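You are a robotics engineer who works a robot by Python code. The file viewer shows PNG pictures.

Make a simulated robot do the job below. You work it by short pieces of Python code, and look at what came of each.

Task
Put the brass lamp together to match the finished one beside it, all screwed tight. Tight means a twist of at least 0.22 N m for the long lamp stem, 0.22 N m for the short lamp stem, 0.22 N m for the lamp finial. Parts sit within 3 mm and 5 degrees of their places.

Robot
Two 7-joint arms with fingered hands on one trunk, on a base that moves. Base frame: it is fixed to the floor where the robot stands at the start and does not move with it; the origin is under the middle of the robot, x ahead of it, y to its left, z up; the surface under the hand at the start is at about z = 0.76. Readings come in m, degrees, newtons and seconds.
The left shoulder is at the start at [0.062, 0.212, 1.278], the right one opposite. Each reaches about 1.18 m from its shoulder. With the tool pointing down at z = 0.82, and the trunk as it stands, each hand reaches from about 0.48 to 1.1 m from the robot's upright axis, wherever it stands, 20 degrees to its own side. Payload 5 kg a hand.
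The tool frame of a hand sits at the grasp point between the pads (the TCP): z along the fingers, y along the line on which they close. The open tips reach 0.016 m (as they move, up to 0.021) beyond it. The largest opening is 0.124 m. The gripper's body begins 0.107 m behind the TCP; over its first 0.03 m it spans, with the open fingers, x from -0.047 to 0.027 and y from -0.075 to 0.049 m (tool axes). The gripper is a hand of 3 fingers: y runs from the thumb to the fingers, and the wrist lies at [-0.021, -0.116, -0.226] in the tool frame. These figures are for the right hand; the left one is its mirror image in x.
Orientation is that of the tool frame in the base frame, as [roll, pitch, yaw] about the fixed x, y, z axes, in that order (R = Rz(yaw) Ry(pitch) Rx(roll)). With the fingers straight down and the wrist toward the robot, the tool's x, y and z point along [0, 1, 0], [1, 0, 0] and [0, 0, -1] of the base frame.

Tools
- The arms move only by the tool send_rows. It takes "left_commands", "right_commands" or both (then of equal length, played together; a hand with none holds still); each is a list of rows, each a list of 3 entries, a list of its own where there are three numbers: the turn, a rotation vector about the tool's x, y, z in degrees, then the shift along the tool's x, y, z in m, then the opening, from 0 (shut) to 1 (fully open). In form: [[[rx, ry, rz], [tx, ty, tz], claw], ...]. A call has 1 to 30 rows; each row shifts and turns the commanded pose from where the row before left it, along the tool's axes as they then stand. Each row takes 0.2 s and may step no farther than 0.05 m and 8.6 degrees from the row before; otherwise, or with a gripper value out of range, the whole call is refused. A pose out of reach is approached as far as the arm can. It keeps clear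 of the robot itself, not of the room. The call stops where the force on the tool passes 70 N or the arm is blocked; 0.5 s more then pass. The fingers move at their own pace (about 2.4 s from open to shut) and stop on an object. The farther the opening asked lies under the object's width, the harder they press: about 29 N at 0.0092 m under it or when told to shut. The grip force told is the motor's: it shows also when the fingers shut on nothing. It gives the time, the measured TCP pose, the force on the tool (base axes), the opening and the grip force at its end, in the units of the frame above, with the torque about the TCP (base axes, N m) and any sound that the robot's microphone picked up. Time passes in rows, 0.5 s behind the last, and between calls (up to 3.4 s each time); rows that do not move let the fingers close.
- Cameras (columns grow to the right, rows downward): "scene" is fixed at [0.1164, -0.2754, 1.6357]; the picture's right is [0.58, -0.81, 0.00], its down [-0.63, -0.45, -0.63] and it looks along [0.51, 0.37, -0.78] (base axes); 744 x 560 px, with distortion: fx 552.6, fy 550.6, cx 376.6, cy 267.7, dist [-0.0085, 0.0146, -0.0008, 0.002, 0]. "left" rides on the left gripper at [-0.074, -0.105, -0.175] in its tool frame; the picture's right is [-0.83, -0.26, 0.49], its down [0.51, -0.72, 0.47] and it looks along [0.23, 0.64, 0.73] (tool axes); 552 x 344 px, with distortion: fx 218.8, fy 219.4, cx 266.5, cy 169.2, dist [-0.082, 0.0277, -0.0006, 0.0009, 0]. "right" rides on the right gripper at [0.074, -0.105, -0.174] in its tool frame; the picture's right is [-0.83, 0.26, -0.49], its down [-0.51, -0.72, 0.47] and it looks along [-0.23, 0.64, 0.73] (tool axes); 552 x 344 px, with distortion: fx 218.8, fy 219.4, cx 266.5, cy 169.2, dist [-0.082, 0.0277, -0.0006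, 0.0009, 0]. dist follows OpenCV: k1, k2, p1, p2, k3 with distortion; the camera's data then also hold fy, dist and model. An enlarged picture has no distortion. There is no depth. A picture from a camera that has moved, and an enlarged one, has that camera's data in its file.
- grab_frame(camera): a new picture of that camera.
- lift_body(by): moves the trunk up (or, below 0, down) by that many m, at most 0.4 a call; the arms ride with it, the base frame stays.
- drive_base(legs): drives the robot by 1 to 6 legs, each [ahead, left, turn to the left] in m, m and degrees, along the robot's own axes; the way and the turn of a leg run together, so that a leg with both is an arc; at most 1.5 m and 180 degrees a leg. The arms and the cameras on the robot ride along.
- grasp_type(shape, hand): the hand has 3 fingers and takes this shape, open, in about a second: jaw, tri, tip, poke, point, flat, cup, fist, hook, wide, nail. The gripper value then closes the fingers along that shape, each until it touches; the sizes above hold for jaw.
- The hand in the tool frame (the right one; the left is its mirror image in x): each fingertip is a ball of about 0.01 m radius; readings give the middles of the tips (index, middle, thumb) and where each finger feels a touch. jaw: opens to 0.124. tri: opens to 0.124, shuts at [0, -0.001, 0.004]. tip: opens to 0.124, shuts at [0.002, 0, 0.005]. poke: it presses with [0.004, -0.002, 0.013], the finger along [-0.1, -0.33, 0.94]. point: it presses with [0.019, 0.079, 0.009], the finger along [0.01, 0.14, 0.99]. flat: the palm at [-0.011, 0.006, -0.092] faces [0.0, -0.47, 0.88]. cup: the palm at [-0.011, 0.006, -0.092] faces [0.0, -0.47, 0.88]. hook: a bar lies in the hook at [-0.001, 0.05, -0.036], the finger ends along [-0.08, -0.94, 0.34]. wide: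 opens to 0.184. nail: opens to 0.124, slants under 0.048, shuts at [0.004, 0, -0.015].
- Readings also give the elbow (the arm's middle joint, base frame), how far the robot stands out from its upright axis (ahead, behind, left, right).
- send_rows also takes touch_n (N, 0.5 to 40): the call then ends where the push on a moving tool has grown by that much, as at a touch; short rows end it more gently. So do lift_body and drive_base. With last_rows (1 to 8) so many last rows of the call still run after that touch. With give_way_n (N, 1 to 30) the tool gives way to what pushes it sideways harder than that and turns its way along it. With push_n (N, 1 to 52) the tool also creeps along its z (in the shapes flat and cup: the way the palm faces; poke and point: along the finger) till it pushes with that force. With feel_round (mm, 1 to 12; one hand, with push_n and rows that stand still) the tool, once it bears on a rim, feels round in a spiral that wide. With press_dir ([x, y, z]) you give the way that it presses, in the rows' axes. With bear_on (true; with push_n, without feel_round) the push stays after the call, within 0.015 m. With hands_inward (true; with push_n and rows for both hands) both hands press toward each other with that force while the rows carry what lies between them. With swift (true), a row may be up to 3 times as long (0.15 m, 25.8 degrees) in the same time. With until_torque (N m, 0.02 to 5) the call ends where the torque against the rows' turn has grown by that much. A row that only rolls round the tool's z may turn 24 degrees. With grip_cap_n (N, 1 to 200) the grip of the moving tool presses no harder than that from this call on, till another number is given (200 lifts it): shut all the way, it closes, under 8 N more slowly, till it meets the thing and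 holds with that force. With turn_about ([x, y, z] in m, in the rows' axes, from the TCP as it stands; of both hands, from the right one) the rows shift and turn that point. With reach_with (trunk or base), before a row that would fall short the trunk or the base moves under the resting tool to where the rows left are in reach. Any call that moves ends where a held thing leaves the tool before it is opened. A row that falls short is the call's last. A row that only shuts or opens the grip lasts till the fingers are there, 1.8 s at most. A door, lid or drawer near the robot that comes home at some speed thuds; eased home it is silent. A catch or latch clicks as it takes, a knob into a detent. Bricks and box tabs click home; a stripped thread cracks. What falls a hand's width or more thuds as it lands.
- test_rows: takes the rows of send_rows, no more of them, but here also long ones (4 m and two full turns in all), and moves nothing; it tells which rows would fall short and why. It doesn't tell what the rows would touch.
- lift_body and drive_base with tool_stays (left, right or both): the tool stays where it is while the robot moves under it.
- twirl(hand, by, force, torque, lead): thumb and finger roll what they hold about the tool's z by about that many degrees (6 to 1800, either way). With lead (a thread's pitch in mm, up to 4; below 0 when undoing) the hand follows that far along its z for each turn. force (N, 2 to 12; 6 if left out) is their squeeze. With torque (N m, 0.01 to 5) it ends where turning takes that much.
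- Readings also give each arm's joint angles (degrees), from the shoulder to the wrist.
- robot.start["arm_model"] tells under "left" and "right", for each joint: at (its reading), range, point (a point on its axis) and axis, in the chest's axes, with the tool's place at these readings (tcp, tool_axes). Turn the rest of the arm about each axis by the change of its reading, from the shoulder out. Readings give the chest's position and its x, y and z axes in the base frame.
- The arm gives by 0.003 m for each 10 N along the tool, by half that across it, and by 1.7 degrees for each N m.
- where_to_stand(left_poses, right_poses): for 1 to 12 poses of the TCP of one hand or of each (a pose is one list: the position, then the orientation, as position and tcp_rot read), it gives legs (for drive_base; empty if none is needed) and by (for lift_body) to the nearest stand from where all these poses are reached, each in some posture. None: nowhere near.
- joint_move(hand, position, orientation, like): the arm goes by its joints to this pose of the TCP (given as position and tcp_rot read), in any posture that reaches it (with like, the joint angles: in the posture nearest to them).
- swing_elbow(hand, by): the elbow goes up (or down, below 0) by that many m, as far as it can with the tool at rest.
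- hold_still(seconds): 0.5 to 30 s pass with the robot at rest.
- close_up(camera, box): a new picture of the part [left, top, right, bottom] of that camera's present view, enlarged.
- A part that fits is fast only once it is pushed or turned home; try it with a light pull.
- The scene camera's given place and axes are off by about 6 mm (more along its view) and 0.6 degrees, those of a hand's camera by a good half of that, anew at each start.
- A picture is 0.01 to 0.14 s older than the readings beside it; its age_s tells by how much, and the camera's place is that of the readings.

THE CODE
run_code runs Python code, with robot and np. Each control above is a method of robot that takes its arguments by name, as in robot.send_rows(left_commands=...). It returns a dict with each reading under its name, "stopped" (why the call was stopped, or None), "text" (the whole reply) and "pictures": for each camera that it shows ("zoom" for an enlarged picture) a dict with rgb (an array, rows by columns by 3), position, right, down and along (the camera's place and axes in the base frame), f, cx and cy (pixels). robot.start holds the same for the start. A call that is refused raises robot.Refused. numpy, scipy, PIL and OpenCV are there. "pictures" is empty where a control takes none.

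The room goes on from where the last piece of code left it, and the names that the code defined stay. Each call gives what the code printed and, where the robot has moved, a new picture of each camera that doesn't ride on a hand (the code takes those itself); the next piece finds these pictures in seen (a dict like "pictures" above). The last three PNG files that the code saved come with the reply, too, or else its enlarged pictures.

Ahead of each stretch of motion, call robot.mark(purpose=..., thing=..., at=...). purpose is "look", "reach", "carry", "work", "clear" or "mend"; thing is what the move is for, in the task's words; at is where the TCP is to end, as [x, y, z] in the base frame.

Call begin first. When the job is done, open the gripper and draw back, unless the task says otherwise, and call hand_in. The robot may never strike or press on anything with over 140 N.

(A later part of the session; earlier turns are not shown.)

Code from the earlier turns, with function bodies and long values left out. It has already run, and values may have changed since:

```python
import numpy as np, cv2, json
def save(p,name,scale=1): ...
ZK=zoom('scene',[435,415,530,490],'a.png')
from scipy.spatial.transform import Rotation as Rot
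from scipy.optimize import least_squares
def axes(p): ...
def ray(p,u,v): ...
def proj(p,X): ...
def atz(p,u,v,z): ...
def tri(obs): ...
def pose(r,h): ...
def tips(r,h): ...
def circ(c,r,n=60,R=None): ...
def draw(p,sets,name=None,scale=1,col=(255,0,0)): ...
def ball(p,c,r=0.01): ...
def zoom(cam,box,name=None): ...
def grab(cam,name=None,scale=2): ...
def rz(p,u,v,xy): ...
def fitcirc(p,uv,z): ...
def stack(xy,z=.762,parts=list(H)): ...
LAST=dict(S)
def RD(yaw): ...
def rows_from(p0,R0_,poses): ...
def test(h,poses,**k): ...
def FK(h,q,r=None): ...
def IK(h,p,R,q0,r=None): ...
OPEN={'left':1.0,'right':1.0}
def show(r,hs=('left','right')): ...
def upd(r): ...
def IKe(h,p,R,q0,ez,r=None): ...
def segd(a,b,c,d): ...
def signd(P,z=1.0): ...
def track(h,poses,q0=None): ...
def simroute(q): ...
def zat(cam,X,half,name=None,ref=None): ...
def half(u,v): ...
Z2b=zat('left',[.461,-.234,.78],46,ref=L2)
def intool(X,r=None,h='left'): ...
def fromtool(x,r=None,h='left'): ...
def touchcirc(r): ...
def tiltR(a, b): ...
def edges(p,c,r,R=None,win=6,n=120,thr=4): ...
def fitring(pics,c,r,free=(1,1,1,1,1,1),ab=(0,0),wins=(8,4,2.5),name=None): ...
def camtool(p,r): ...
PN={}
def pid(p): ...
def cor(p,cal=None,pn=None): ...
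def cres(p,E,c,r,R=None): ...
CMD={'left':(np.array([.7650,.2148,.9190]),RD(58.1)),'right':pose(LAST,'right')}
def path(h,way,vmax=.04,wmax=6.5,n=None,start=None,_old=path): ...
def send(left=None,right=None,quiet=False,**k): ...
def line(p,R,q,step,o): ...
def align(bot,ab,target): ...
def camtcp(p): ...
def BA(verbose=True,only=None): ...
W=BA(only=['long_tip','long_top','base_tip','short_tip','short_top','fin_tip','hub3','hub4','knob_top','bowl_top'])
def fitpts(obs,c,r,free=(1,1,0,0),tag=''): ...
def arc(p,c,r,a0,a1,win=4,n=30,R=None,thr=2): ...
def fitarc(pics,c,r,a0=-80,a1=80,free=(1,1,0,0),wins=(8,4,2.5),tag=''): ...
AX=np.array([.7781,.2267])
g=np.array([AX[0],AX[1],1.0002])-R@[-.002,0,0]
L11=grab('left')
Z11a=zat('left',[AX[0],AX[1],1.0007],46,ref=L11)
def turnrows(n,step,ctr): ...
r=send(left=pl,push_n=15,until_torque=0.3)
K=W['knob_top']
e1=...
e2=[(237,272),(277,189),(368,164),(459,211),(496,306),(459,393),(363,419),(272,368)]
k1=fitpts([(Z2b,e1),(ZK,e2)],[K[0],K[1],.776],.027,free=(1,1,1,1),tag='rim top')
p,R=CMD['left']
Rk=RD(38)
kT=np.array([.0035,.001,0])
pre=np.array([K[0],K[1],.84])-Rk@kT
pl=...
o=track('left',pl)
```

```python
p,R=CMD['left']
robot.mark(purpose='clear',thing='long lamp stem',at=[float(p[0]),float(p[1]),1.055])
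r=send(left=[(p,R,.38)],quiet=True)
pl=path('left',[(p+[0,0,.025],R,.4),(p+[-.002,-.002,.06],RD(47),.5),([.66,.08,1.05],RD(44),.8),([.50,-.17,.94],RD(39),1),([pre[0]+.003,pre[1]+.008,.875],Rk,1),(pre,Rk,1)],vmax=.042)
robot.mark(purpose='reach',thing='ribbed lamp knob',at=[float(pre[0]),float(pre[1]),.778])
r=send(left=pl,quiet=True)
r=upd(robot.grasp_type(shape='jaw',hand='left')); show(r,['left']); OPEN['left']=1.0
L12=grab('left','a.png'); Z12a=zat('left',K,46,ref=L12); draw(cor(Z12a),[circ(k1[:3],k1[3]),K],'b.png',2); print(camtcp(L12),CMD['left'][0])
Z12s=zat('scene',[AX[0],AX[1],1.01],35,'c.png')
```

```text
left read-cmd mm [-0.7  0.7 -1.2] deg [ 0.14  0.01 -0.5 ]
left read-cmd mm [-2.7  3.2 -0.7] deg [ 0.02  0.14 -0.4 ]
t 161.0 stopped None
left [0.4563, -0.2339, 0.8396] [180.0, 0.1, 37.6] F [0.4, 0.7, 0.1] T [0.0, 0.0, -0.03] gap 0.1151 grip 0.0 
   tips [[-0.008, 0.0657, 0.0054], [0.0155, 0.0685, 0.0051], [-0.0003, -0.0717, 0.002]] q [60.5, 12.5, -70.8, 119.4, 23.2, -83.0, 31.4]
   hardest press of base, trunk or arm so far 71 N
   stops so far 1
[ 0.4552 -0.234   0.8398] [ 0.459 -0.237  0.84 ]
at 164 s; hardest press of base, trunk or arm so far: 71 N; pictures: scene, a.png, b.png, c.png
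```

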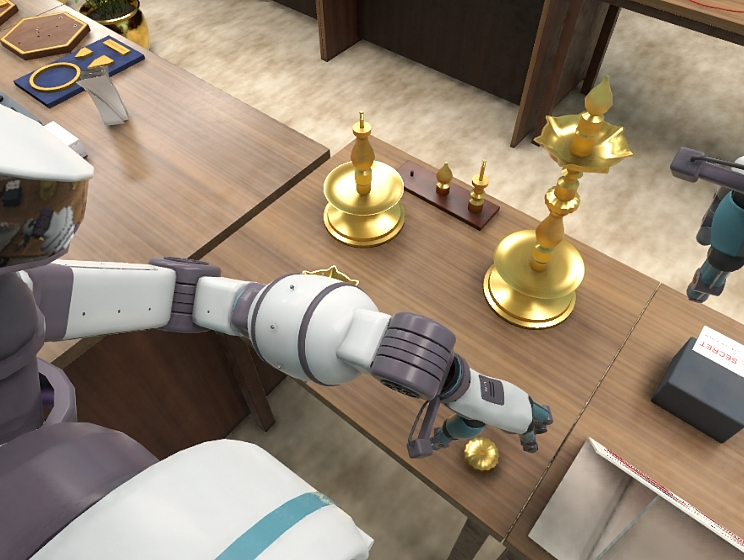

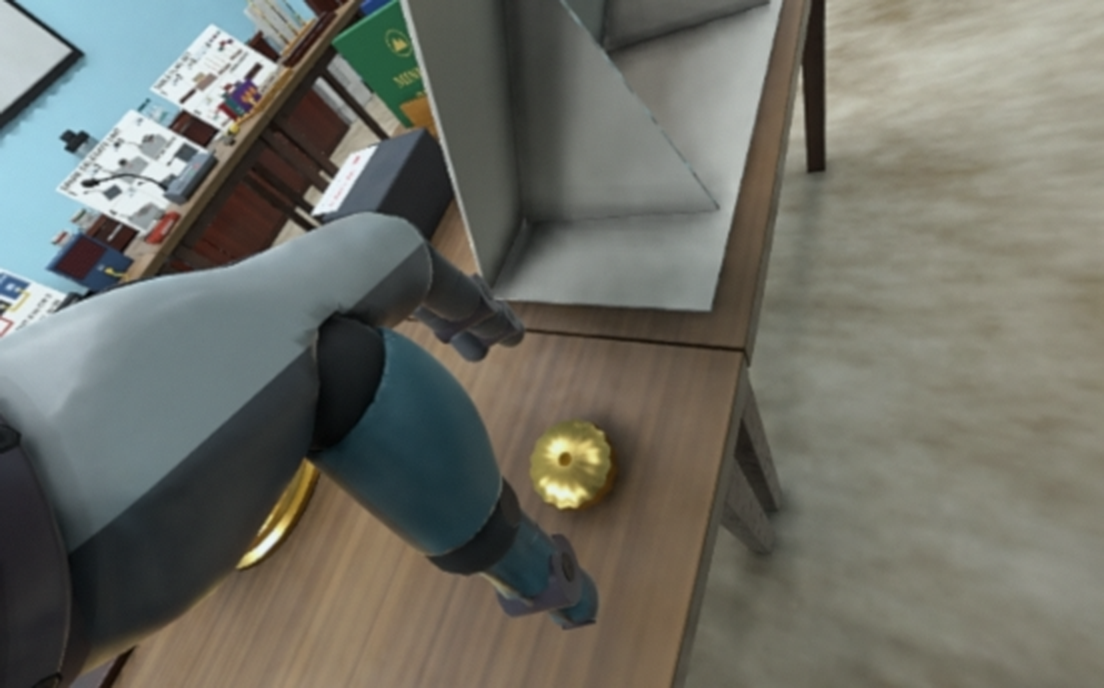

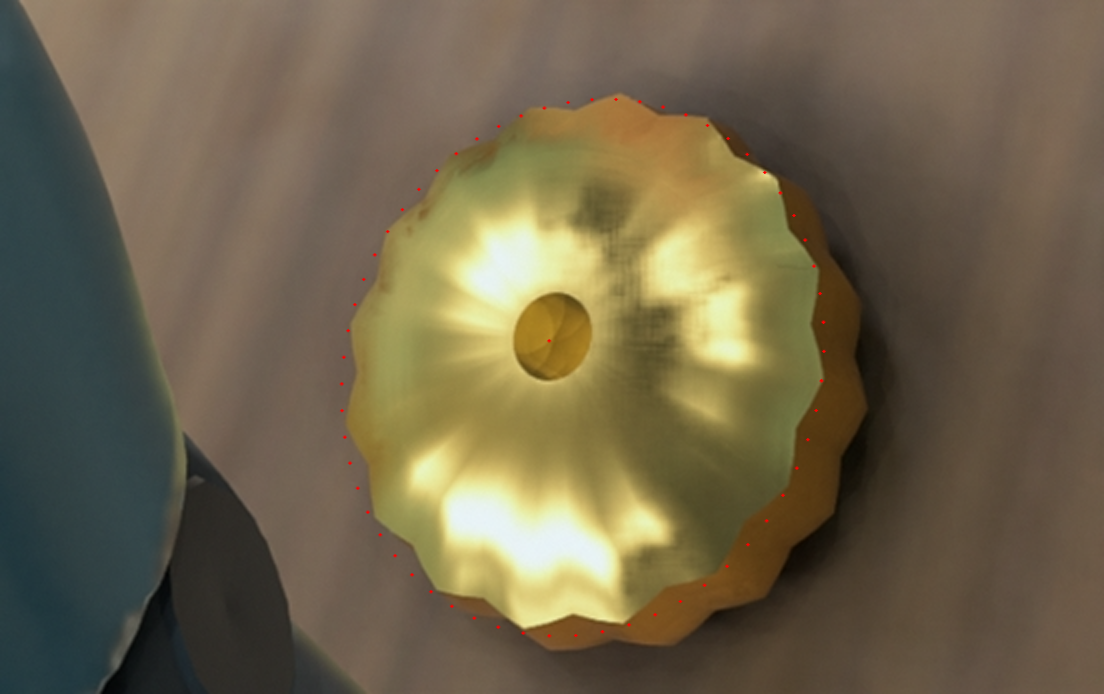

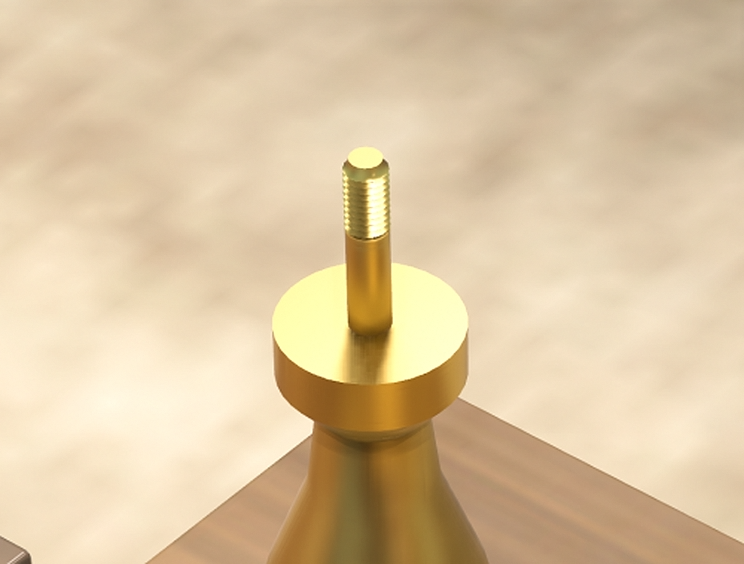

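```python
CMD['left']=(np.array([.4557,-.2340,.8397]),RD(37.6)); Rk=RD(37.6)
g=np.array([K[0]+.0002,K[1]-.0003,.7778])-Rk@kT
pl=[(a,b,.56) for a,b,c in path('left',[(g,Rk,.56)],n=7)]
r=send(left=pl+[(g,Rk,0),(g,Rk,0)],grip_cap_n=20)
L13=grab('left'); Z13a=zat('left',K,46,ref=L13); draw(cor(Z13a),[circ(k1[:3],k1[3]),K],'a.png',2); print(camtcp(L13),CMD['left'][0])
Z13s=zoom('scene',[435,415,530,490],'b.png'); GK=dict(LAST)
if all(t is not None for t in r.get('left_touch',[None])): print(touchcirc(r))
```

```text
left read-cmd mm [-1.8  0.7 -1.4] deg [-0.06  0.08  0.  ]
t 169.7 stopped None
left [0.4574, -0.2365, 0.7764] [180.0, 0.1, 37.6] F [0.1, -0.5, 0.6] T [-0.04, -0.04, -0.02] gap 0.0451 grip 20.0 
   tips [[-0.0092, 0.0307, 0.0049], [0.0161, 0.0326, 0.0033], [-0.0001, -0.0337, 0.0033]] q [56.9, 13.7, -72.8, 114.8, 19.5, -76.2, 30.1]
   left_mean force [-0.14, 0.02, 0.06]
   left_touch [[-0.0049, 0.0261, 0.0052], [0.0129, 0.0255, 0.0036], [-0.0007, -0.0263, 0.0031]]
   right_mean force [0.22, 0.04, -0.24]
   left joints allow a turn about the tool's z of [220.0, -100.0]
   hardest press of base, trunk or arm so far 71 N
   stops so far 1
[ 0.4569 -0.2364  0.7753] [ 0.4592 -0.2372  0.7778]
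(array([0.0031, 0.0004]), np.float64(0.026951742633481157))
at 170 s; hardest press of base, trunk or arm so far: 71 N; pictures: scene, a.png, b.png
```

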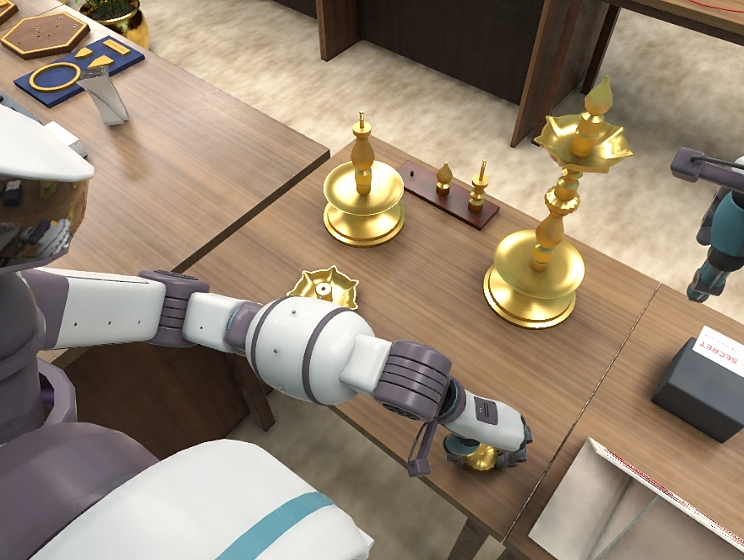

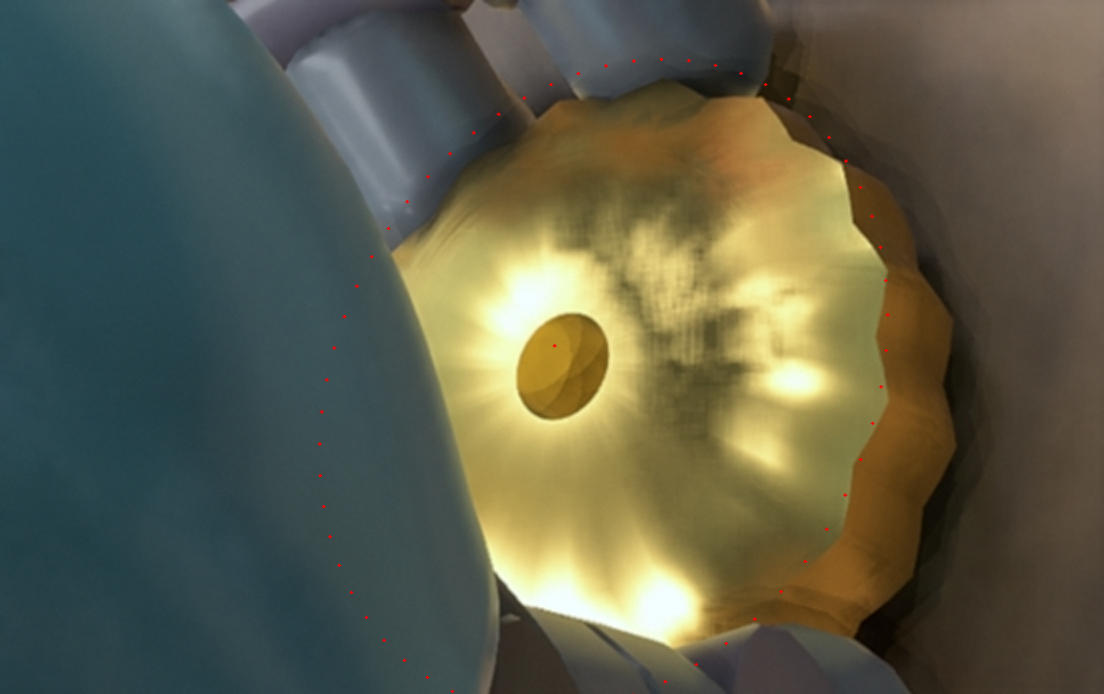

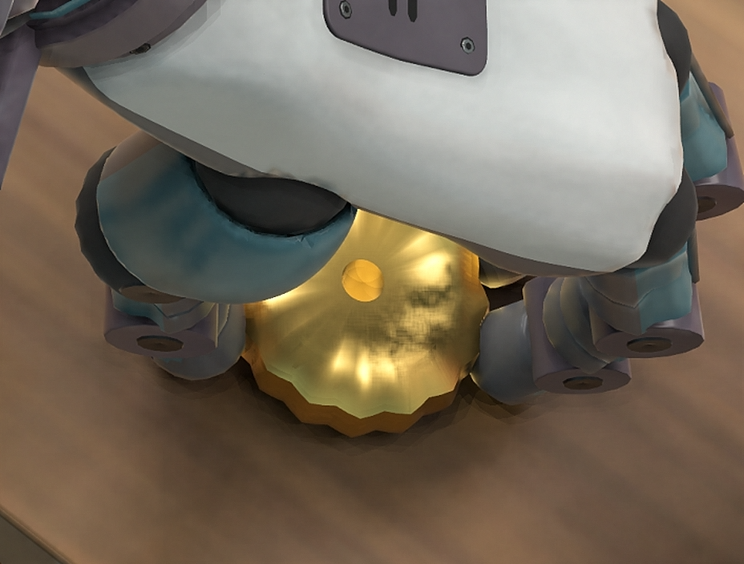

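```python
Xk=atz(cor(Z13s),362.5,280,K[2]); Xk2=atz(cor(Z13a),*half(563,366),K[2])
CMD['left']=(np.array([.4573,-.2365,.7762]),RD(37.6)); p,R=CMD['left']
print(Xk,Xk2,R.T@(Xk-p),R.T@(Xk2-p))
kT=np.array([.0036,.0003,-.0064])
Z13t=Z12s; ST=atz(cor(Z12s),365.5,158,1.0345); SB=atz(cor(Z12s),370.5,323,1.0007); print(ST,SB)
Rp=RD(50); pre=np.array([ST[0],ST[1],1.0585])-Rp@[kT[0],kT[1],0]
robot.mark(purpose='carry',thing='ribbed lamp knob',at=[float(pre[0]),float(pre[1]),1.016])
pl=path('left',[(p+[.002,.003,.05],R,0),([.54,-.10,.97],RD(41),0),([.68,.10,1.075],RD(47),0),(pre+[-.008,-.01,.014],Rp,0),(pre,Rp,0)],vmax=.04)
r=send(left=pl+[pl[-1]]*2)
L14=grab('left'); Z14a=zat('left',[AX[0],AX[1],1.045],50,ref=L14); save(Z14a,'a.png',2); print(camtcp(L14),CMD['left'][0])
Z14s=zat('scene',[AX[0],AX[1],1.035],40,'b.png')
```

```text
[ 0.4613 -0.2342  0.7826] [ 0.4609 -0.2341  0.7826] [ 0.0046  0.0006 -0.0064] [ 0.0043  0.0003 -0.0064]
[0.7782 0.2272 1.0345] [0.778  0.2268 1.0007]
left read-cmd mm [1.4 0.  0.2] deg [-0.09  0.21 -0.  ]
t 174.1 stopped None
left [0.7771, 0.2246, 1.0587] [-179.9, 0.2, 50.0] F [-0.2, 0.1, -2.7] T [0.01, 0.01, -0.03] gap 0.0446 grip 20.1 
   tips [[-0.0092, 0.0307, 0.0049], [0.0161, 0.0317, 0.0056], [-0.0015, -0.0342, 0.0029]] q [75.6, 42.3, -33.1, 99.5, 66.6, -83.4, -3.3]
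   left_mean force [0.55, 0.38, -2.37]
   left_touch [[-0.005, 0.025, 0.0051], [0.0126, 0.0254, 0.0037], [-0.001, -0.0264, 0.0037]]
   right_mean force [0.06, 0.38, -0.11]
   left joints allow a turn about the tool's z of [170.0, -170.0]
   hardest press of base, trunk or arm so far 71 N
   stops so far 1
[0.7773 0.2235 1.0589] [0.7757 0.2246 1.0585]
at 174 s; hardest press of base, trunk or arm so far: 71 N; pictures: scene, a.png, b.png
```

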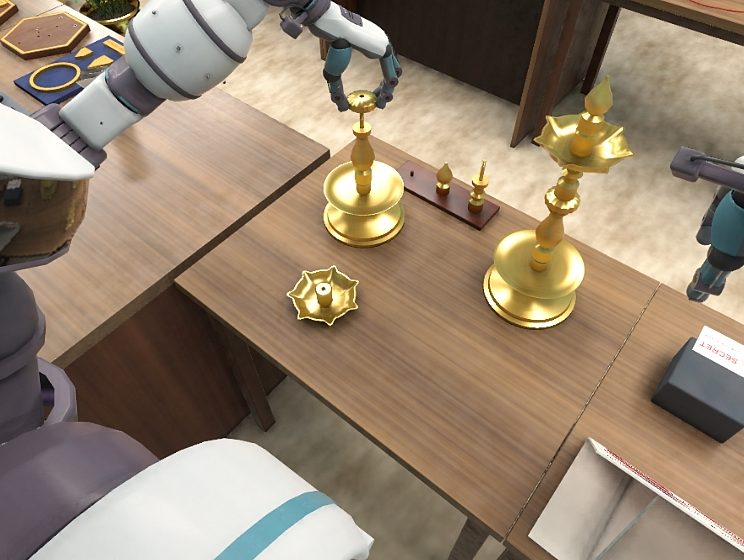

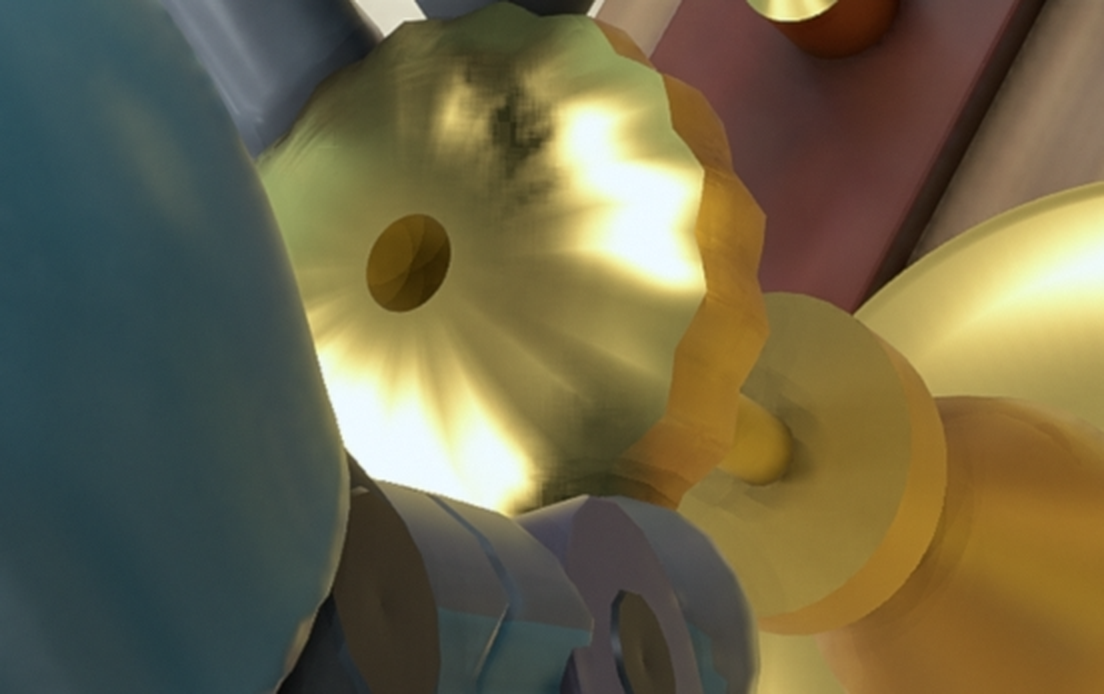

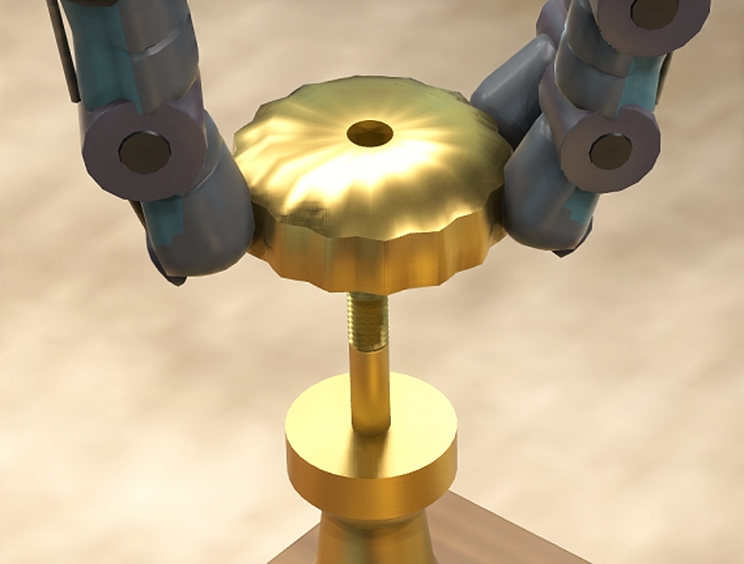

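```python
def localize(p,fit,true):
    """shift this hand pose so that a fitted fixed point lands on its known place"""
    d=np.array(true)-np.array(fit[:3]); PN[pid(p)]=PN.get(pid(p),np.zeros(6))+np.r_[axes(p)@d,0,0,0]; print('shift mm',(d*1000).round(1))
fs=fitarc([Z14s],[SB[0],SB[1],1.0007],.0169,-110,110,wins=(6,3),tag='collar scene')
fl=fitarc([Z14a],[SB[0],SB[1],1.0007],.0169,-60,100,wins=(10,5,3),tag='collar left')
localize(Z14a,fl,fs[:3])
Xh,e=tri([(cor(Z14s),370,133.5),(cor(Z14a),*half(409,262.5))]); print('hole',Xh,e)
for p_,uv in((Z14s,(370,133.5)),(Z14a,half(409,262.5))): print(atz(cor(p_),*uv,1.065))
Es=np.array([(261,104),(305,84),(357,75),(411,78),(460,93),(497,119),(272,219),(328,238),(385,240),(440,232),(483,211)],float)
El=np.array([half(*q) for q in[(502,2),(592,15),(661,73),(703,168),(707,291),(666,416),(408,22)]])
def f(x):
    Rt=tiltR(x[3],x[4]); c=x[:3]; top=c+Rt[:,2]*.0052
    r=[cres(Z14s,Es,c,.0271,Rt),cres(Z14a,El,c,.0271,Rt)]
    for p_,uv in((Z14s,(370,133.5)),(Z14a,half(409,262.5))):
        o,d=ray(cor(p_),*uv); r.append(np.cross(top-o,d)*3000)
    r.append([(top[2]-1.0648)/.003])
    return np.concatenate(r)
o=least_squares(f,np.r_[Xh-[0,0,.005],0,0],x_scale=[1e-3]*3+[1e-2]*2,loss='soft_l1',f_scale=.3); xk=o.x; print(xk,np.degrees(xk[3:]),o.fun.round(2))
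bot=xk[:3]-tiltR(*xk[3:])[:,2]*.0168; print('bottom',bot,'stud',ST)
```

```text
collar scene [0.7781 0.2271 1.0007 0.0169] med 0.05 30
collar left [0.7777 0.2252 1.0007 0.0169] med 0.06 28
shift mm [0.4 1.9 0. ]
hole [0.7822 0.2285 1.0645] [0.0, 0.0]
[0.7815 0.228  1.065 ]
[0.7818 0.2285 1.065 ]
[ 0.7821  0.2285  1.0594  0.0173 -0.0033] [ 0.9927 -0.1895] [ 0.06 -0.04  0.03  0.08  0.09  0.1  -0.02 -0.08 -0.51  0.12  0.17 -0.21  0.26  0.01 -0.21 -0.13  0.05  0.03 -0.1   0.24  0.09 -0.02  0.08 -0.02
 -0.08]
bottom [0.7818 0.2286 1.0426] stud [0.7782 0.2272 1.0345]
at 174 s; hardest press of base, trunk or arm so far: 71 N; pictures: none, as the robot has not moved
```

```python
CMD['left']=(np.array([.7774,.2250,1.0587]),Rp)
p1,R1_=align(bot,xk[3:],[ST[0]-.0001,ST[1]-.0001,ST[2]+.004])
pl=path('left',[(p1,R1_,0)],n=3)+line(p1,R1_,p1-[0,0,.012],.003,0)+line(p1-[0,0,.012],R1_,p1-[0,0,.043],.005,0)
r=send(left=pl,touch_n=4.5)
Z15s=zat('scene',[AX[0],AX[1],1.02],40,'a.png')
```

```text
left read-cmd mm [ 0.2 -0.4  5.5] deg [-0.01 -0.02 -0.1 ]
t 177.8 stopped stopped in row 15 (left hand): the force on the tool changed by as much as was asked; the commanded pose now lies on the row's line, as far along as the tool got
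left [0.7736, 0.2231, 1.0171] [179.1, -0.5, 49.9] F [-0.4, 0.3, -1.8] T [0.0, 0.07, 0.0] gap 0.044 grip 19.6 
   tips [[-0.0094, 0.0301, 0.0055], [0.0161, 0.0313, 0.0053], [-0.0015, -0.0342, 0.0029]] q [71.3, 42.9, -33.2, 100.7, 64.4, -79.1, -4.1]
   left_touch [[-0.0056, 0.0246, 0.0053], [0.0127, 0.0248, 0.0034], [-0.0013, -0.0257, 0.0046]]
   left joints allow a turn about the tool's z of [170.0, -160.0]
   hardest press of base, trunk or arm so far 71 N
   stops so far 1
   stopped in row 15 (left hand) the force on the tool changed by as much as was asked; the commanded pose now lies on the row's line, as far along as the tool got
at 178 s; hardest press of base, trunk or arm so far: 71 N; pictures: scene, a.png
```

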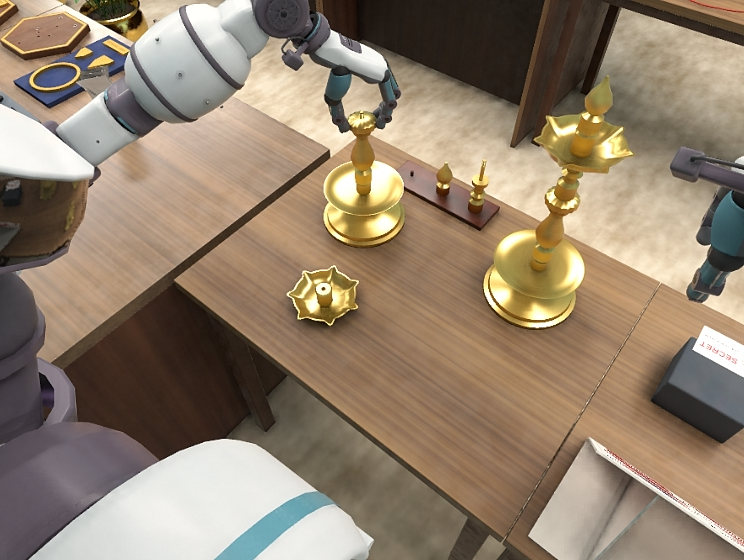

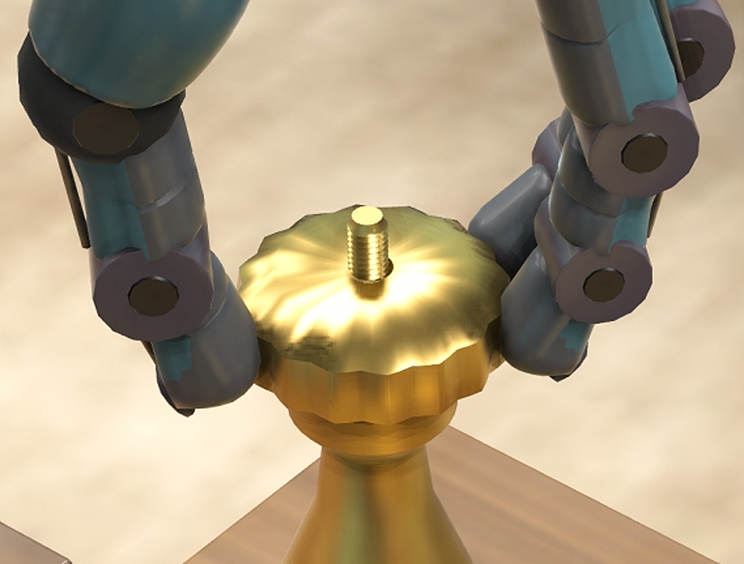

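```python
def spheres(h,q,r=None,op=.5):
    p,R,P=FK(h,q,r); w=P[5]; a=(P[4]-w); La=np.linalg.norm(a); a/=La; S_=[]
    S_.append((w,.068))
    for s,rr in((.05,.055),(.09,.06),(.125,.075),(.16,.082),(.2,.082),(.235,.075),(.27,.06),(.30,.055)): S_.append((w+a*s,rr))
    for t in(.33,.66): S_.append((P[4]+(P[3]-P[4])*t,.06))
    S_.append((P[3],.09))
    for t in(.25,.5,.75): S_.append((P[3]+(P[2]-P[3])*t,.07))
    m=1 if h=='left' else -1; y=.012+.062*op
    for c,rr in(([.017,-.08,-.18],.05),([.01,-.05,-.14],.042),([.005,-.01,-.115],.04),([.005,.03,-.085],.033),([0,-.05,-.085],.027),([0,-y-.008,-.035],.018),([0,-y,0],.012),([.004,y+.012,-.04],.028),([.004,y,-.003],.022),([-.074,-.108,-.18],.028),([-.04,-.1,-.185],.02)):
        S_.append((p+R@(np.array(c)*[m,1,1]),rr))
    return np.array([s[0] for s in S_]),np.array([s[1] for s in S_])
PROF=[(.088,.762),(.08,.78),(.05,.81),(.025,.83),(.082,.853),(.05,.846),(.017,.88),(.024,.93),(.017,.965),(.017,1.0),(.027,1.006),(.027,1.018),(.004,1.0345),(.016,1.045),(.016,1.07),(.017,1.10),(.045,1.113),(.072,1.132),(.016,1.15),(.004,1.16),(.018,1.197),(.002,1.235)]
def lampd(C,rad,xy,top):
    pr=np.array([a for a in PROF if a[1]<=top+1e-6]); rho=np.linalg.norm(C[:,:2]-xy,axis=1)
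    d=np.hypot(np.maximum(rho[:,None]-pr[None,:,0],0),C[:,2:3]-pr[None,:,1]).min(1)-rad
    return d.min(),int(d.argmin())
FL=np.array([.8042,-.1524])
def clear(q,top,op=.5,r=None):
    C,rad=spheres('left',q,r,op); a=lampd(C,rad,AX,top); b=lampd(C,rad,FL,1.3)
    return round(a[0],3),a[1],round(b[0],3),b[1],round((C[:15,2]-rad[:15]).min(),3)
C,rad=spheres('left',LAST['left_joint angles']); Sx=grab('scene'); cs=cor(Sx)
Cb,rb=spheres('left',GK['left_joint angles'],GK); 
draw(cs,[ball(cs,c,r_) for c,r_ in zip(C,rad)],'a.png',1.5)
q0=LAST['left_joint angles']
for nm,p,top,yaws in(('short',[.928,.039,.859],1.0345,(60,75,90,105,120,140)),('fin now',[.933,.1236,.82],1.0345,(90,110,130,150)),('fin last',[.933,.1236,.82],1.16,(110,130,150,165))):
    for yaw in yaws:
        for ez in(.93,1.03,1.15,1.28):
            q,e=IKe('left',np.array(p),RD(yaw),q0,ez)
            print(nm,yaw,ez,'err',round(e,1),q.round(0),FK('left',q)[2][3].round(2),clear(q,top))
```

```text
14), 3, np.float64(0.118), 24, np.float64(0.864))
short 60 1.03 err 0.0 [ 78.  17. -47.  67.  45. -63.   3.] [0.45 0.33 1.03] (np.float64(-0.019), 4, np.float64(0.116), 24, np.float64(0.94))
short 60 1.15 err 0.0 [ 96.  25. -84.  67.  66. -47.  17.] [0.49 0.38 1.15] (np.float64(0.001), 3, np.float64(0.116), 24, np.float64(1.017))
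short 60 1.28 err 0.0 [ 116.   21. -122.   67.   90.  -27.   24.] [0.52 0.35 1.28] (np.float64(0.04), 3, np.float64(0.116), 24, np.float64(1.017))
short 75 0.93 err 5.1 [ 65.  -6.  -7.  71.   4. -75.  -6.] [0.4  0.16 0.95] (np.float64(0.039), 3, np.float64(0.093), 24, np.float64(0.856))
short 75 1.03 err 0.0 [ 78.  18. -51.  70.  35. -66.  24.] [0.45 0.33 1.03] (np.float64(-0.006), 4, np.float64(0.092), 24, np.float64(0.94))
short 75 1.15 err 0.0 [ 97.  25. -85.  70.  53. -52.  40.] [0.49 0.38 1.15] (np.float64(0.014), 3, np.float64(0.092), 24, np.float64(1.017))
short 75 1.28 err 0.0 [ 116.   20. -121.   70.   70.  -34.   54.] [0.52 0.35 1.28] (np.float64(0.049), 3, np.float64(0.092), 24, np.float64(1.017))
short 90 0.93 err 4.2 [ 64.  -8.  -9.  72.  -7. -76.  11.] [0.4  0.14 0.94] (np.float64(0.063), 3, np.float64(0.066), 24, np.float64(0.853))
short 90 1.03 err 0.0 [ 79.  16. -53.  71.  26. -72.  42.] [0.46 0.32 1.03] (np.float64(0.008), 4, np.float64(0.066), 24, np.float64(0.94))
short 90 1.15 err 0.0 [ 97.  23. -86.  71.  45. -60.  59.] [0.5  0.37 1.15] (np.float64(0.023), 4, np.float64(0.066), 24, np.float64(1.017))
short 90 1.28 err 0.0 [ 116.   19. -121.   71.   62.  -44.   74.] [0.53 0.34 1.28] (np.float64(0.063), 3, np.float64(0.066), 24, np.float64(1.017))
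short 105 0.93 err 5.3 [ 65.  -9. -10.  71. -17. -79.  27.] [0.4  0.13 0.95] (np.float64(0.087), 3, np.float64(0.047), 24, np.float64(0.856))
short 105 1.03 err 0.0 [ 79.  14. -53.  70.  18. -79.  56.] [0.46 0.3  1.03] (np.float64(0.025), 4, np.float64(0.048), 24, np.float64(0.94))
short 105 1.15 err 0.0 [ 97.  20. -87.  70.  40. -69.  74.] [0.51 0.34 1.15] (np.float64(0.033), 4, np.float64(0.048), 24, np.float64(1.017))
short 105 1.28 err 0.0 [ 116.   16. -121.   70.   61.  -54.   89.] [0.53 0.31 1.28] (np.float64(0.078), 4, np.float64(0.048), 24, np.float64(1.017))
short 120 0.93 err 8.4 [ 66. -11. -12.  68. -26. -83.  42.] [0.4  0.12 0.96] (np.float64(0.106), 4, np.float64(0.028), 0, np.float64(0.865))
short 120 1.03 err 0.0 [ 79.  10. -52.  67.  12. -87.  69.] [0.47 0.27 1.03] (np.float64(0.042), 5, np.float64(0.025), 0, np.float64(0.94))
short 120 1.15 err 0.0 [ 97.  17. -87.  67.  39. -78.  87.] [0.51 0.31 1.15] (np.float64(0.045), 5, np.float64(0.025), 0, np.float64(1.017))
short 120 1.28 err 0.0 [ 116.   12. -122.   67.   64.  -63.  100.] [0.54 0.28 1.28] (np.float64(0.092), 4, np.float64(0.025), 0, np.float64(1.017))
short 140 0.93 err 15.4 [ 69. -13. -12.  62. -34. -90.  62.] [0.42 0.1  0.98] (np.float64(0.125), 22, np.float64(0.003), 0, np.float64(0.885))
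short 140 1.03 err 0.0 [ 79.   3. -46.  59.   1. -97.  81.] [0.47 0.21 1.03] (np.float64(0.069), 5, np.float64(0.0), 0, np.float64(0.94))
short 140 1.15 err 0.0 [ 98.  11. -86.  59.  40. -89. 101.] [0.52 0.27 1.15] (np.float64(0.06), 5, np.float64(0.0), 0, np.float64(1.017))
short 140 1.28 err 0.0 [ 116.    6. -125.   59.   73.  -72.  113.] [0.54 0.23 1.28] (np.float64(0.115), 4, np.float64(0.0), 0, np.float64(1.017))
fin now 90 0.93 err 0.3 [ 63.  -3.  -4.  71.  -3. -73.   5.] [0.39 0.18 0.93] (np.float64(-0.003), 1, np.float64(0.148), 24, np.float64(0.841))
fin now 90 1.03 err 0.0 [ 77.  23. -54.  70.  30. -65.  39.] [0.44 0.37 1.03] (np.float64(-0.034), 3, np.float64(0.148), 24, np.float64(0.94))
fin now 90 1.15 err 0.0 [ 96.  29. -90.  70.  47. -53.  57.] [0.48 0.41 1.15] (np.float64(-0.017), 2, np.float64(0.148), 24, np.float64(0.978))
fin now 90 1.28 err 0.0 [ 117.   23. -128.   70.   63.  -36.   74.] [0.52 0.37 1.28] (np.float64(0.001), 0, np.float64(0.148), 24, np.float64(0.978))
fin now 110 0.93 err 1.2 [ 63.  -5.  -6.  70. -17. -76.  27.] [0.39 0.17 0.93] (np.float64(0.03), 3, np.float64(0.123), 24, np.float64(0.844))
fin now 110 1.03 err 0.0 [ 78.  20. -56.  69.  20. -75.  60.] [0.45 0.35 1.03] (np.float64(-0.023), 3, np.float64(0.123), 24, np.float64(0.94))
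fin now 110 1.15 err 0.0 [ 97.  25. -91.  69.  41. -65.  78.] [0.49 0.39 1.15] (np.float64(-0.011), 3, np.float64(0.123), 24, np.float64(0.978))
fin now 110 1.28 err 0.0 [ 116.   19. -128.   69.   62.  -49.   93.] [0.52 0.34 1.28] (np.float64(0.024), 3, np.float64(0.123), 24, np.float64(0.978))
fin now 130 0.93 err 5.6 [ 65.  -7.  -8.  65. -28. -82.  48.] [0.4  0.15 0.95] (np.float64(0.052), 3, np.float64(0.104), 0, np.float64(0.857))
fin now 130 1.03 err 0.0 [ 79.  15. -54.  65.  13. -86.  76.] [0.46 0.31 1.03] (np.float64(-0.008), 4, np.float64(0.103), 0, np.float64(0.94))
fin now 130 1.15 err 0.0 [ 97.  21. -91.  65.  41. -77.  94.] [0.5  0.35 1.15] (np.float64(-0.002), 4, np.float64(0.103), 0, np.float64(0.978))
fin now 130 1.28 err 0.0 [ 117.   13. -131.   65.   69.  -60.  107.] [0.53 0.3  1.28] (np.float64(0.043), 3, np.float64(0.103), 0, np.float64(0.978))
fin now 150 0.93 err 13.4 [ 68.  -9.  -9.  59. -35. -90.  68.] [0.42 0.13 0.97] (np.float64(0.068), 4, np.float64(0.083), 0, np.float64(0.879))
fin now 150 1.03 err 0.0 [ 79.   8. -48.  56.   5. -96.  89.] [0.47 0.25 1.03] (np.float64(0.013), 4, np.float64(0.081), 0, np.float64(0.94))
fin now 150 1.15 err 0.0 [ 98.  15. -91.  56.  44. -87. 108.] [0.52 0.3  1.15] (np.float64(0.011), 4, np.float64(0.081), 0, np.float64(0.978))
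fin now 150 1.28 err 0.0 [ 117.    6. -137.   56.   83.  -67.  118.] [0.54 0.24 1.28] (np.float64(0.066), 4, np.float64(0.081), 0, np.float64(0.978))
fin last 110 0.93 err 1.2 [ 63.  -5.  -6.  70. -17. -76.  27.] [0.39 0.17 0.93] (np.float64(0.03), 3, np.float64(0.123), 24, np.float64(0.844))
fin last 110 1.03 err 0.0 [ 78.  20. -56.  69.  20. -75.  60.] [0.45 0.35 1.03] (np.float64(-0.023), 3, np.float64(0.123), 24, np.float64(0.94))
fin last 110 1.15 err 0.0 [ 97.  25. -91.  69.  41. -65.  78.] [0.49 0.39 1.15] (np.float64(-0.04), 4, np.float64(0.123), 24, np.float64(0.978))
fin last 110 1.28 err 0.0 [ 116.   19. -128.   69.   62.  -49.   93.] [0.52 0.34 1.28] (np.float64(-0.08), 4, np.float64(0.123), 24, np.float64(0.978))
fin last 130 0.93 err 5.6 [ 65.  -7.  -8.  65. -28. -82.  48.] [0.4  0.15 0.95] (np.float64(0.052), 3, np.float64(0.104), 0, np.float64(0.857))
fin last 130 1.03 err 0.0 [ 79.  15. -54.  65.  13. -86.  76.] [0.46 0.31 1.03] (np.float64(-0.008), 4, np.float64(0.103), 0, np.float64(0.94))
fin last 130 1.15 err 0.0 [ 97.  21. -91.  65.  41. -77.  94.] [0.5  0.35 1.15] (np.float64(-0.038), 4, np.float64(0.103), 0, np.float64(0.978))
fin last 130 1.28 err 0.0 [ 117.   13. -131.   65.   69.  -60.  107.] [0.53 0.3  1.28] (np.float64(-0.07), 4, np.float64(0.103), 0, np.float64(0.978))
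fin last 150 0.93 err 13.4 [ 68.  -9.  -9.  59. -35. -90.  68.] [0.42 0.13 0.97] (np.float64(0.068), 4, np.float64(0.083), 0, np.float64(0.879))
fin last 150 1.03 err 0.0 [ 79.   8. -48.  56.   5. -96.  89.] [0.47 0.25 1.03] (np.float64(0.013), 4, np.float64(0.081), 0, np.float64(0.94))
fin last 150 1.15 err 0.0 [ 98.  15. -91.  56.  44. -87. 108.] [0.52 0.3  1.15] (np.float64(-0.037), 5, np.float64(0.081), 0, np.float64(0.978))
fin last 150 1.28 err 0.0 [ 117.    6. -137.   56.   83.  -67.  118.] [0.54 0.24 1.28] (np.float64(-0.038), 5, np.float64(0.081), 0, np.float64(0.978))
fin last 165 0.93 err 21.4 [ 72. -10.  -9.  53. -37. -95.  82.] [0.44 0.12 0.99] (np.float64(0.056), 22, np.float64(0.075), 0, np.float64(0.901))
fin last 165 1.03 err 0.0 [  79.   -1.  -32.   46.  -12. -100.   93.] [0.47 0.18 1.03] (np.float64(0.042), 5, np.float64(0.076), 0, np.float64(0.94))
fin last 165 1.15 err 0.0 [ 98.   9. -91.  46.  47. -93. 116.] [0.52 0.25 1.15] (np.float64(-0.031), 5, np.float64(0.076), 0, np.float64(0.978))
fin last 165 1.28 err 1.5 [ 117.   -1. -147.   47.  100.  -71.  123.] [0.54 0.18 1.28] (np.float64(-0.015), 5, np.float64(0.075), 3, np.float64(0.978))
at 178 s; hardest press of base, trunk or arm so far: 71 N; pictures: a.png
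```

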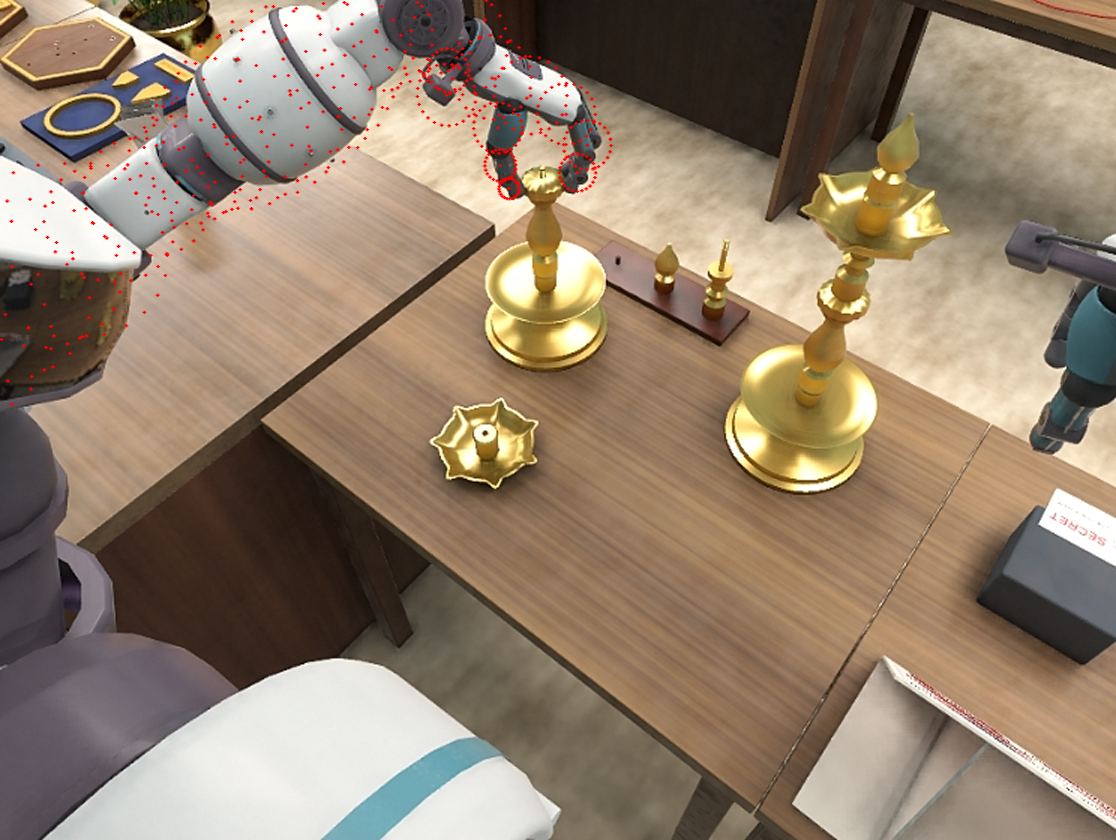

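```python
def evalpath(q,st,way,top,vmax=.035,verbose=False,op=.6):
    pl=path('left',way,start=st,vmax=vmax); o=track('left',pl,q); own=[];oth=[];low=[]
    for a,(qq,e,P) in zip(pl,o):
        C,rad=spheres('left',qq,op=op); m=np.r_[0:19,24:26]
        own.append(lampd(C[m],rad[m],AX,top)); oth.append(lampd(C,rad,FL,1.3)); low.append((C[:15,2]-rad[:15]).min())
        if verbose: print(a[0].round(3),qq.round(0),P[3].round(2),round(own[-1][0],3),own[-1][1],round(oth[-1][0],3),oth[-1][1],round(low[-1],3))
    print('  own',round(min(own)[0],3),min(own)[1],'other',round(min(oth)[0],3),min(oth)[1],'low',round(min(low),3),'err',round(max(x[1] for x in o),1),'q',o[-1][0].round(0),'elbow',o[-1][2][3].round(2))
    return o[-1][0],(np.array(pl[-1][0]),pl[-1][1])
def swing(q,st,dz):
    qq,e=IKe('left',st[0],st[1],q,FK('left',q)[2][3][2]+dz); print('  swing',dz,round(e,1),qq.round(0),FK('left',qq)[2][3].round(2)); return qq
Sh=W['short_top']; Fi=W['fin_tip']; Bo=W['bowl_top']
for dz,y1,y2 in((-.08,72,92),(-.10,72,90),(.25,66,75),(.25,66,85)):
    print('== swing',dz,y1,y2)
    st=CMD['left']; q=np.array(LAST['left_joint angles'])
    q,st=evalpath(q,st,[([.776,.222,1.06],RD(52),.6),([.87,.11,1.05],RD(62),.6),([Sh[0],Sh[1]+.005,1.0],RD(y1-3),.6)],1.0345)
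    q=swing(q,st,dz)
    q,st=evalpath(q,st,[([Sh[0],Sh[1],.93],RD(y1),.6),([Sh[0],Sh[1],.859],RD(y2),.6)],1.0345)
    q,st=evalpath(q,st,[([Sh[0],Sh[1],.93],RD(y1),.6),([.92,.05,1.02],RD(y1-4),.6),([.85,.14,1.14],RD(66),.6),([AX[0],AX[1],1.13],RD(66),.6)],1.0345)
    q,st=evalpath(q,st,[([AX[0],AX[1],1.19],RD(50),.6),([.62,.17,1.12],RD(70),.6),([Bo[0],Bo[1],.9],RD(80),.6),([Bo[0],Bo[1],.795],RD(80),.6)],1.16)
    q,st=evalpath(q,st,[([Bo[0],Bo[1],.9],RD(80),.6),([.62,.17,1.15],RD(70),.6),([AX[0],AX[1],1.21],RD(60),.6)],1.16)
```

```text
== swing -0.08 72 92
  own 0.049 18 other 0.078 24 low 0.971 err 0.0 q [ 85.  18. -45.  75.  41. -77.  16.] elbow [0.48 0.34 1.08]
  swing -0.08 0.5 [ 74.  -6.  -5.  75.   8. -89. -11.] [0.45 0.16 1.  ]
  own 0.051 4 other 0.055 24 low 0.856 err 0.0 q [ 64.  -9.  -6.  71. -10. -77.  11.] elbow [0.4  0.13 0.95]
  own 0.049 4 other 0.056 24 low 0.857 err 0.0 q [  71.   10.    1.  103.   26. -115.  -12.] elbow [0.43 0.3  0.99]
  own 0.038 18 other 0.23 22 low 0.779 err 0.0 q [ 27.  32. -24. 129.  16. -81.  28.] elbow [0.12 0.45 0.87]
  own 0.077 18 other 0.236 22 low 0.78 err 0.0 q [  83.   30.  -18.   99.   55. -106.    3.] elbow [0.44 0.44 1.09]
== swing -0.1 72 90
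  own 0.049 18 other 0.078 24 low 0.971 err 0.0 q [ 85.  18. -45.  75.  41. -77.  16.] elbow [0.48 0.34 1.08]
  swing -0.1 5.9 [ 73.  -6.  -5.  76.   8. -88. -11.] [0.45 0.16 1.  ]
  own 0.05 4 other 0.057 24 low 0.856 err 0.0 q [ 65.  -9.  -6.  71.  -9. -76.   9.] elbow [0.4  0.13 0.95]
  own 0.05 4 other 0.056 24 low 0.858 err 0.0 q [  71.   10.    1.  103.   26. -115.  -12.] elbow [0.43 0.3  0.99]
  own 0.038 18 other 0.23 22 low 0.779 err 0.0 q [ 27.  32. -24. 129.  16. -81.  28.] elbow [0.12 0.45 0.87]
  own 0.077 18 other 0.236 22 low 0.78 err 0.0 q [  83.   30.  -18.   99.   55. -106.    3.] elbow [0.44 0.44 1.09]
== swing 0.25 66 75
  own 0.049 18 other 0.09 24 low 0.971 err 0.0 q [ 85.  18. -44.  73.  46. -75.   9.] elbow [0.48 0.34 1.08]
  swing 0.25 0.0 [ 122.   26. -112.   73.   87.  -40.   27.] [0.5  0.39 1.33]
  own 0.045 3 other 0.07 24 low 1.017 err 0.0 q [ 114.   21. -117.   70.   68.  -37.   53.] elbow [0.52 0.36 1.27]
  own 0.052 3 other 0.07 24 low 1.028 err 0.0 q [ 137.   55. -112.  103.   86.  -51.   28.] elbow [0.35 0.58 1.39]
  own 0.038 18 other 0.23 22 low 0.953 err 0.0 q [ 106.   54. -121.  129.   20.  -60.   92.] elbow [0.36 0.58 1.22]
  own 0.077 18 other 0.236 22 low 0.964 err 0.0 q [ 137.   55. -103.   99.   95.  -58.   16.] elbow [0.35 0.58 1.39]
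== swing 0.25 66 85
  own 0.049 18 other 0.09 24 low 0.971 err 0.0 q [ 85.  18. -44.  73.  46. -75.   9.] elbow [0.48 0.34 1.08]
  swing 0.25 0.0 [ 122.   26. -112.   73.   87.  -40.   27.] [0.5  0.39 1.33]
  own 0.054 3 other 0.067 24 low 1.017 err 0.0 q [ 114.   20. -117.   71.   62.  -43.   67.] elbow [0.52 0.35 1.27]
  own 0.056 3 other 0.067 24 low 1.023 err 0.0 q [ 136.   55. -111.  103.   86.  -51.   28.] elbow [0.35 0.58 1.38]
  own 0.038 18 other 0.23 22 low 0.953 err 0.0 q [ 106.   54. -121.  129.   20.  -60.   92.] elbow [0.36 0.58 1.22]
  own 0.077 18 other 0.236 22 low 0.964 err 0.0 q [ 137.   55. -102.   99.   94.  -59.   16.] elbow [0.35 0.58 1.39]
at 178 s; hardest press of base, trunk or arm so far: 71 N; pictures: none, as the robot has not moved
```

```python
qb=q.copy(); stb=st
for yaw,dz in((125,-.36),(135,-.36),(145,-.36),(145,-.33),(135,-.42)):
    print('== fin',yaw,dz)
    q,st=evalpath(qb,stb,[([.70,.15,1.20],RD(75),.6),([.66,.08,1.08],RD(100),.6),([.68,.06,.92],RD(yaw-10),.6)],1.16)
    q=swing(q,st,dz)
    q,st=evalpath(q,st,[([.82,.05,.89],RD(yaw),.6),([.91,.075,.89],RD(yaw),.6),([Fi[0],Fi[1],.875],RD(yaw),.6),([Fi[0],Fi[1],.82],RD(yaw),.6)],1.16)
```

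```text
== fin 125 -0.36
  own 0.063 18 other 0.119 24 low 1.078 err 0.0 q [ 120.   31. -115.  116.   51.  -83.  118.] elbow [0.49 0.43 1.31]
  swing -0.36 0.0 [  64.   24.  -49.  116.   11. -113.   72.] [0.37 0.38 0.95]
  own -0.013 3 other 0.028 0 low 0.864 err 0.0 q [ 76.  14. -48.  66.   9. -84.  68.] elbow [0.45 0.3  1.01]
== fin 135 -0.36
  own 0.062 18 other 0.097 24 low 1.078 err 0.0 q [ 120.   29. -114.  114.   55.  -89.  126.] elbow [0.5  0.41 1.31]
  swing -0.36 9.6 [  66.   24.  -51.  115.   11. -115.   82.] [0.38 0.38 0.96]
  own -0.032 4 other 0.008 0 low 0.928 err 0.0 q [ 83.  16. -61.  63.  18. -88.  84.] elbow [0.47 0.31 1.05]
== fin 145 -0.36
  own 0.062 18 other 0.075 24 low 1.078 err 0.0 q [ 119.   27. -113.  111.   59.  -94.  133.] elbow [0.5  0.4  1.31]
  swing -0.36 25.7 [  69.   26.  -55.  114.   16. -115.   94.] [0.39 0.4  0.98]
  own -0.054 5 other -0.009 0 low 0.978 err 0.0 q [ 91.  16. -77.  58.  32. -89.  99.] elbow [0.5  0.31 1.11]
== fin 145 -0.33
  own 0.062 18 other 0.075 24 low 1.078 err 0.0 q [ 119.   27. -113.  111.   59.  -94.  133.] elbow [0.5  0.4  1.31]
  swing -0.33 21.7 [  74.   28.  -61.  114.   21. -115.   99.] [0.41 0.41 1.01]
  own -0.054 5 other -0.009 0 low 0.978 err 0.0 q [ 91.  16. -78.  58.  32. -89.  99.] elbow [0.5  0.31 1.11]
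== fin 135 -0.42
  own 0.062 18 other 0.097 24 low 1.078 err 0.0 q [ 120.   29. -114.  114.   55.  -89.  126.] elbow [0.5  0.41 1.31]
  swing -0.42 9.2 [  50.    3.  -29.  114.  -19. -115.   51.] [0.3  0.22 0.86]
  own 0.027 3 other 0.008 0 low 0.775 err 0.0 q [ 68.  -1. -21.  63. -19. -88.  60.] elbow [0.42 0.19 0.96]
at 178 s; hardest press of base, trunk or arm so far: 71 N; pictures: none, as the robot has not moved
```

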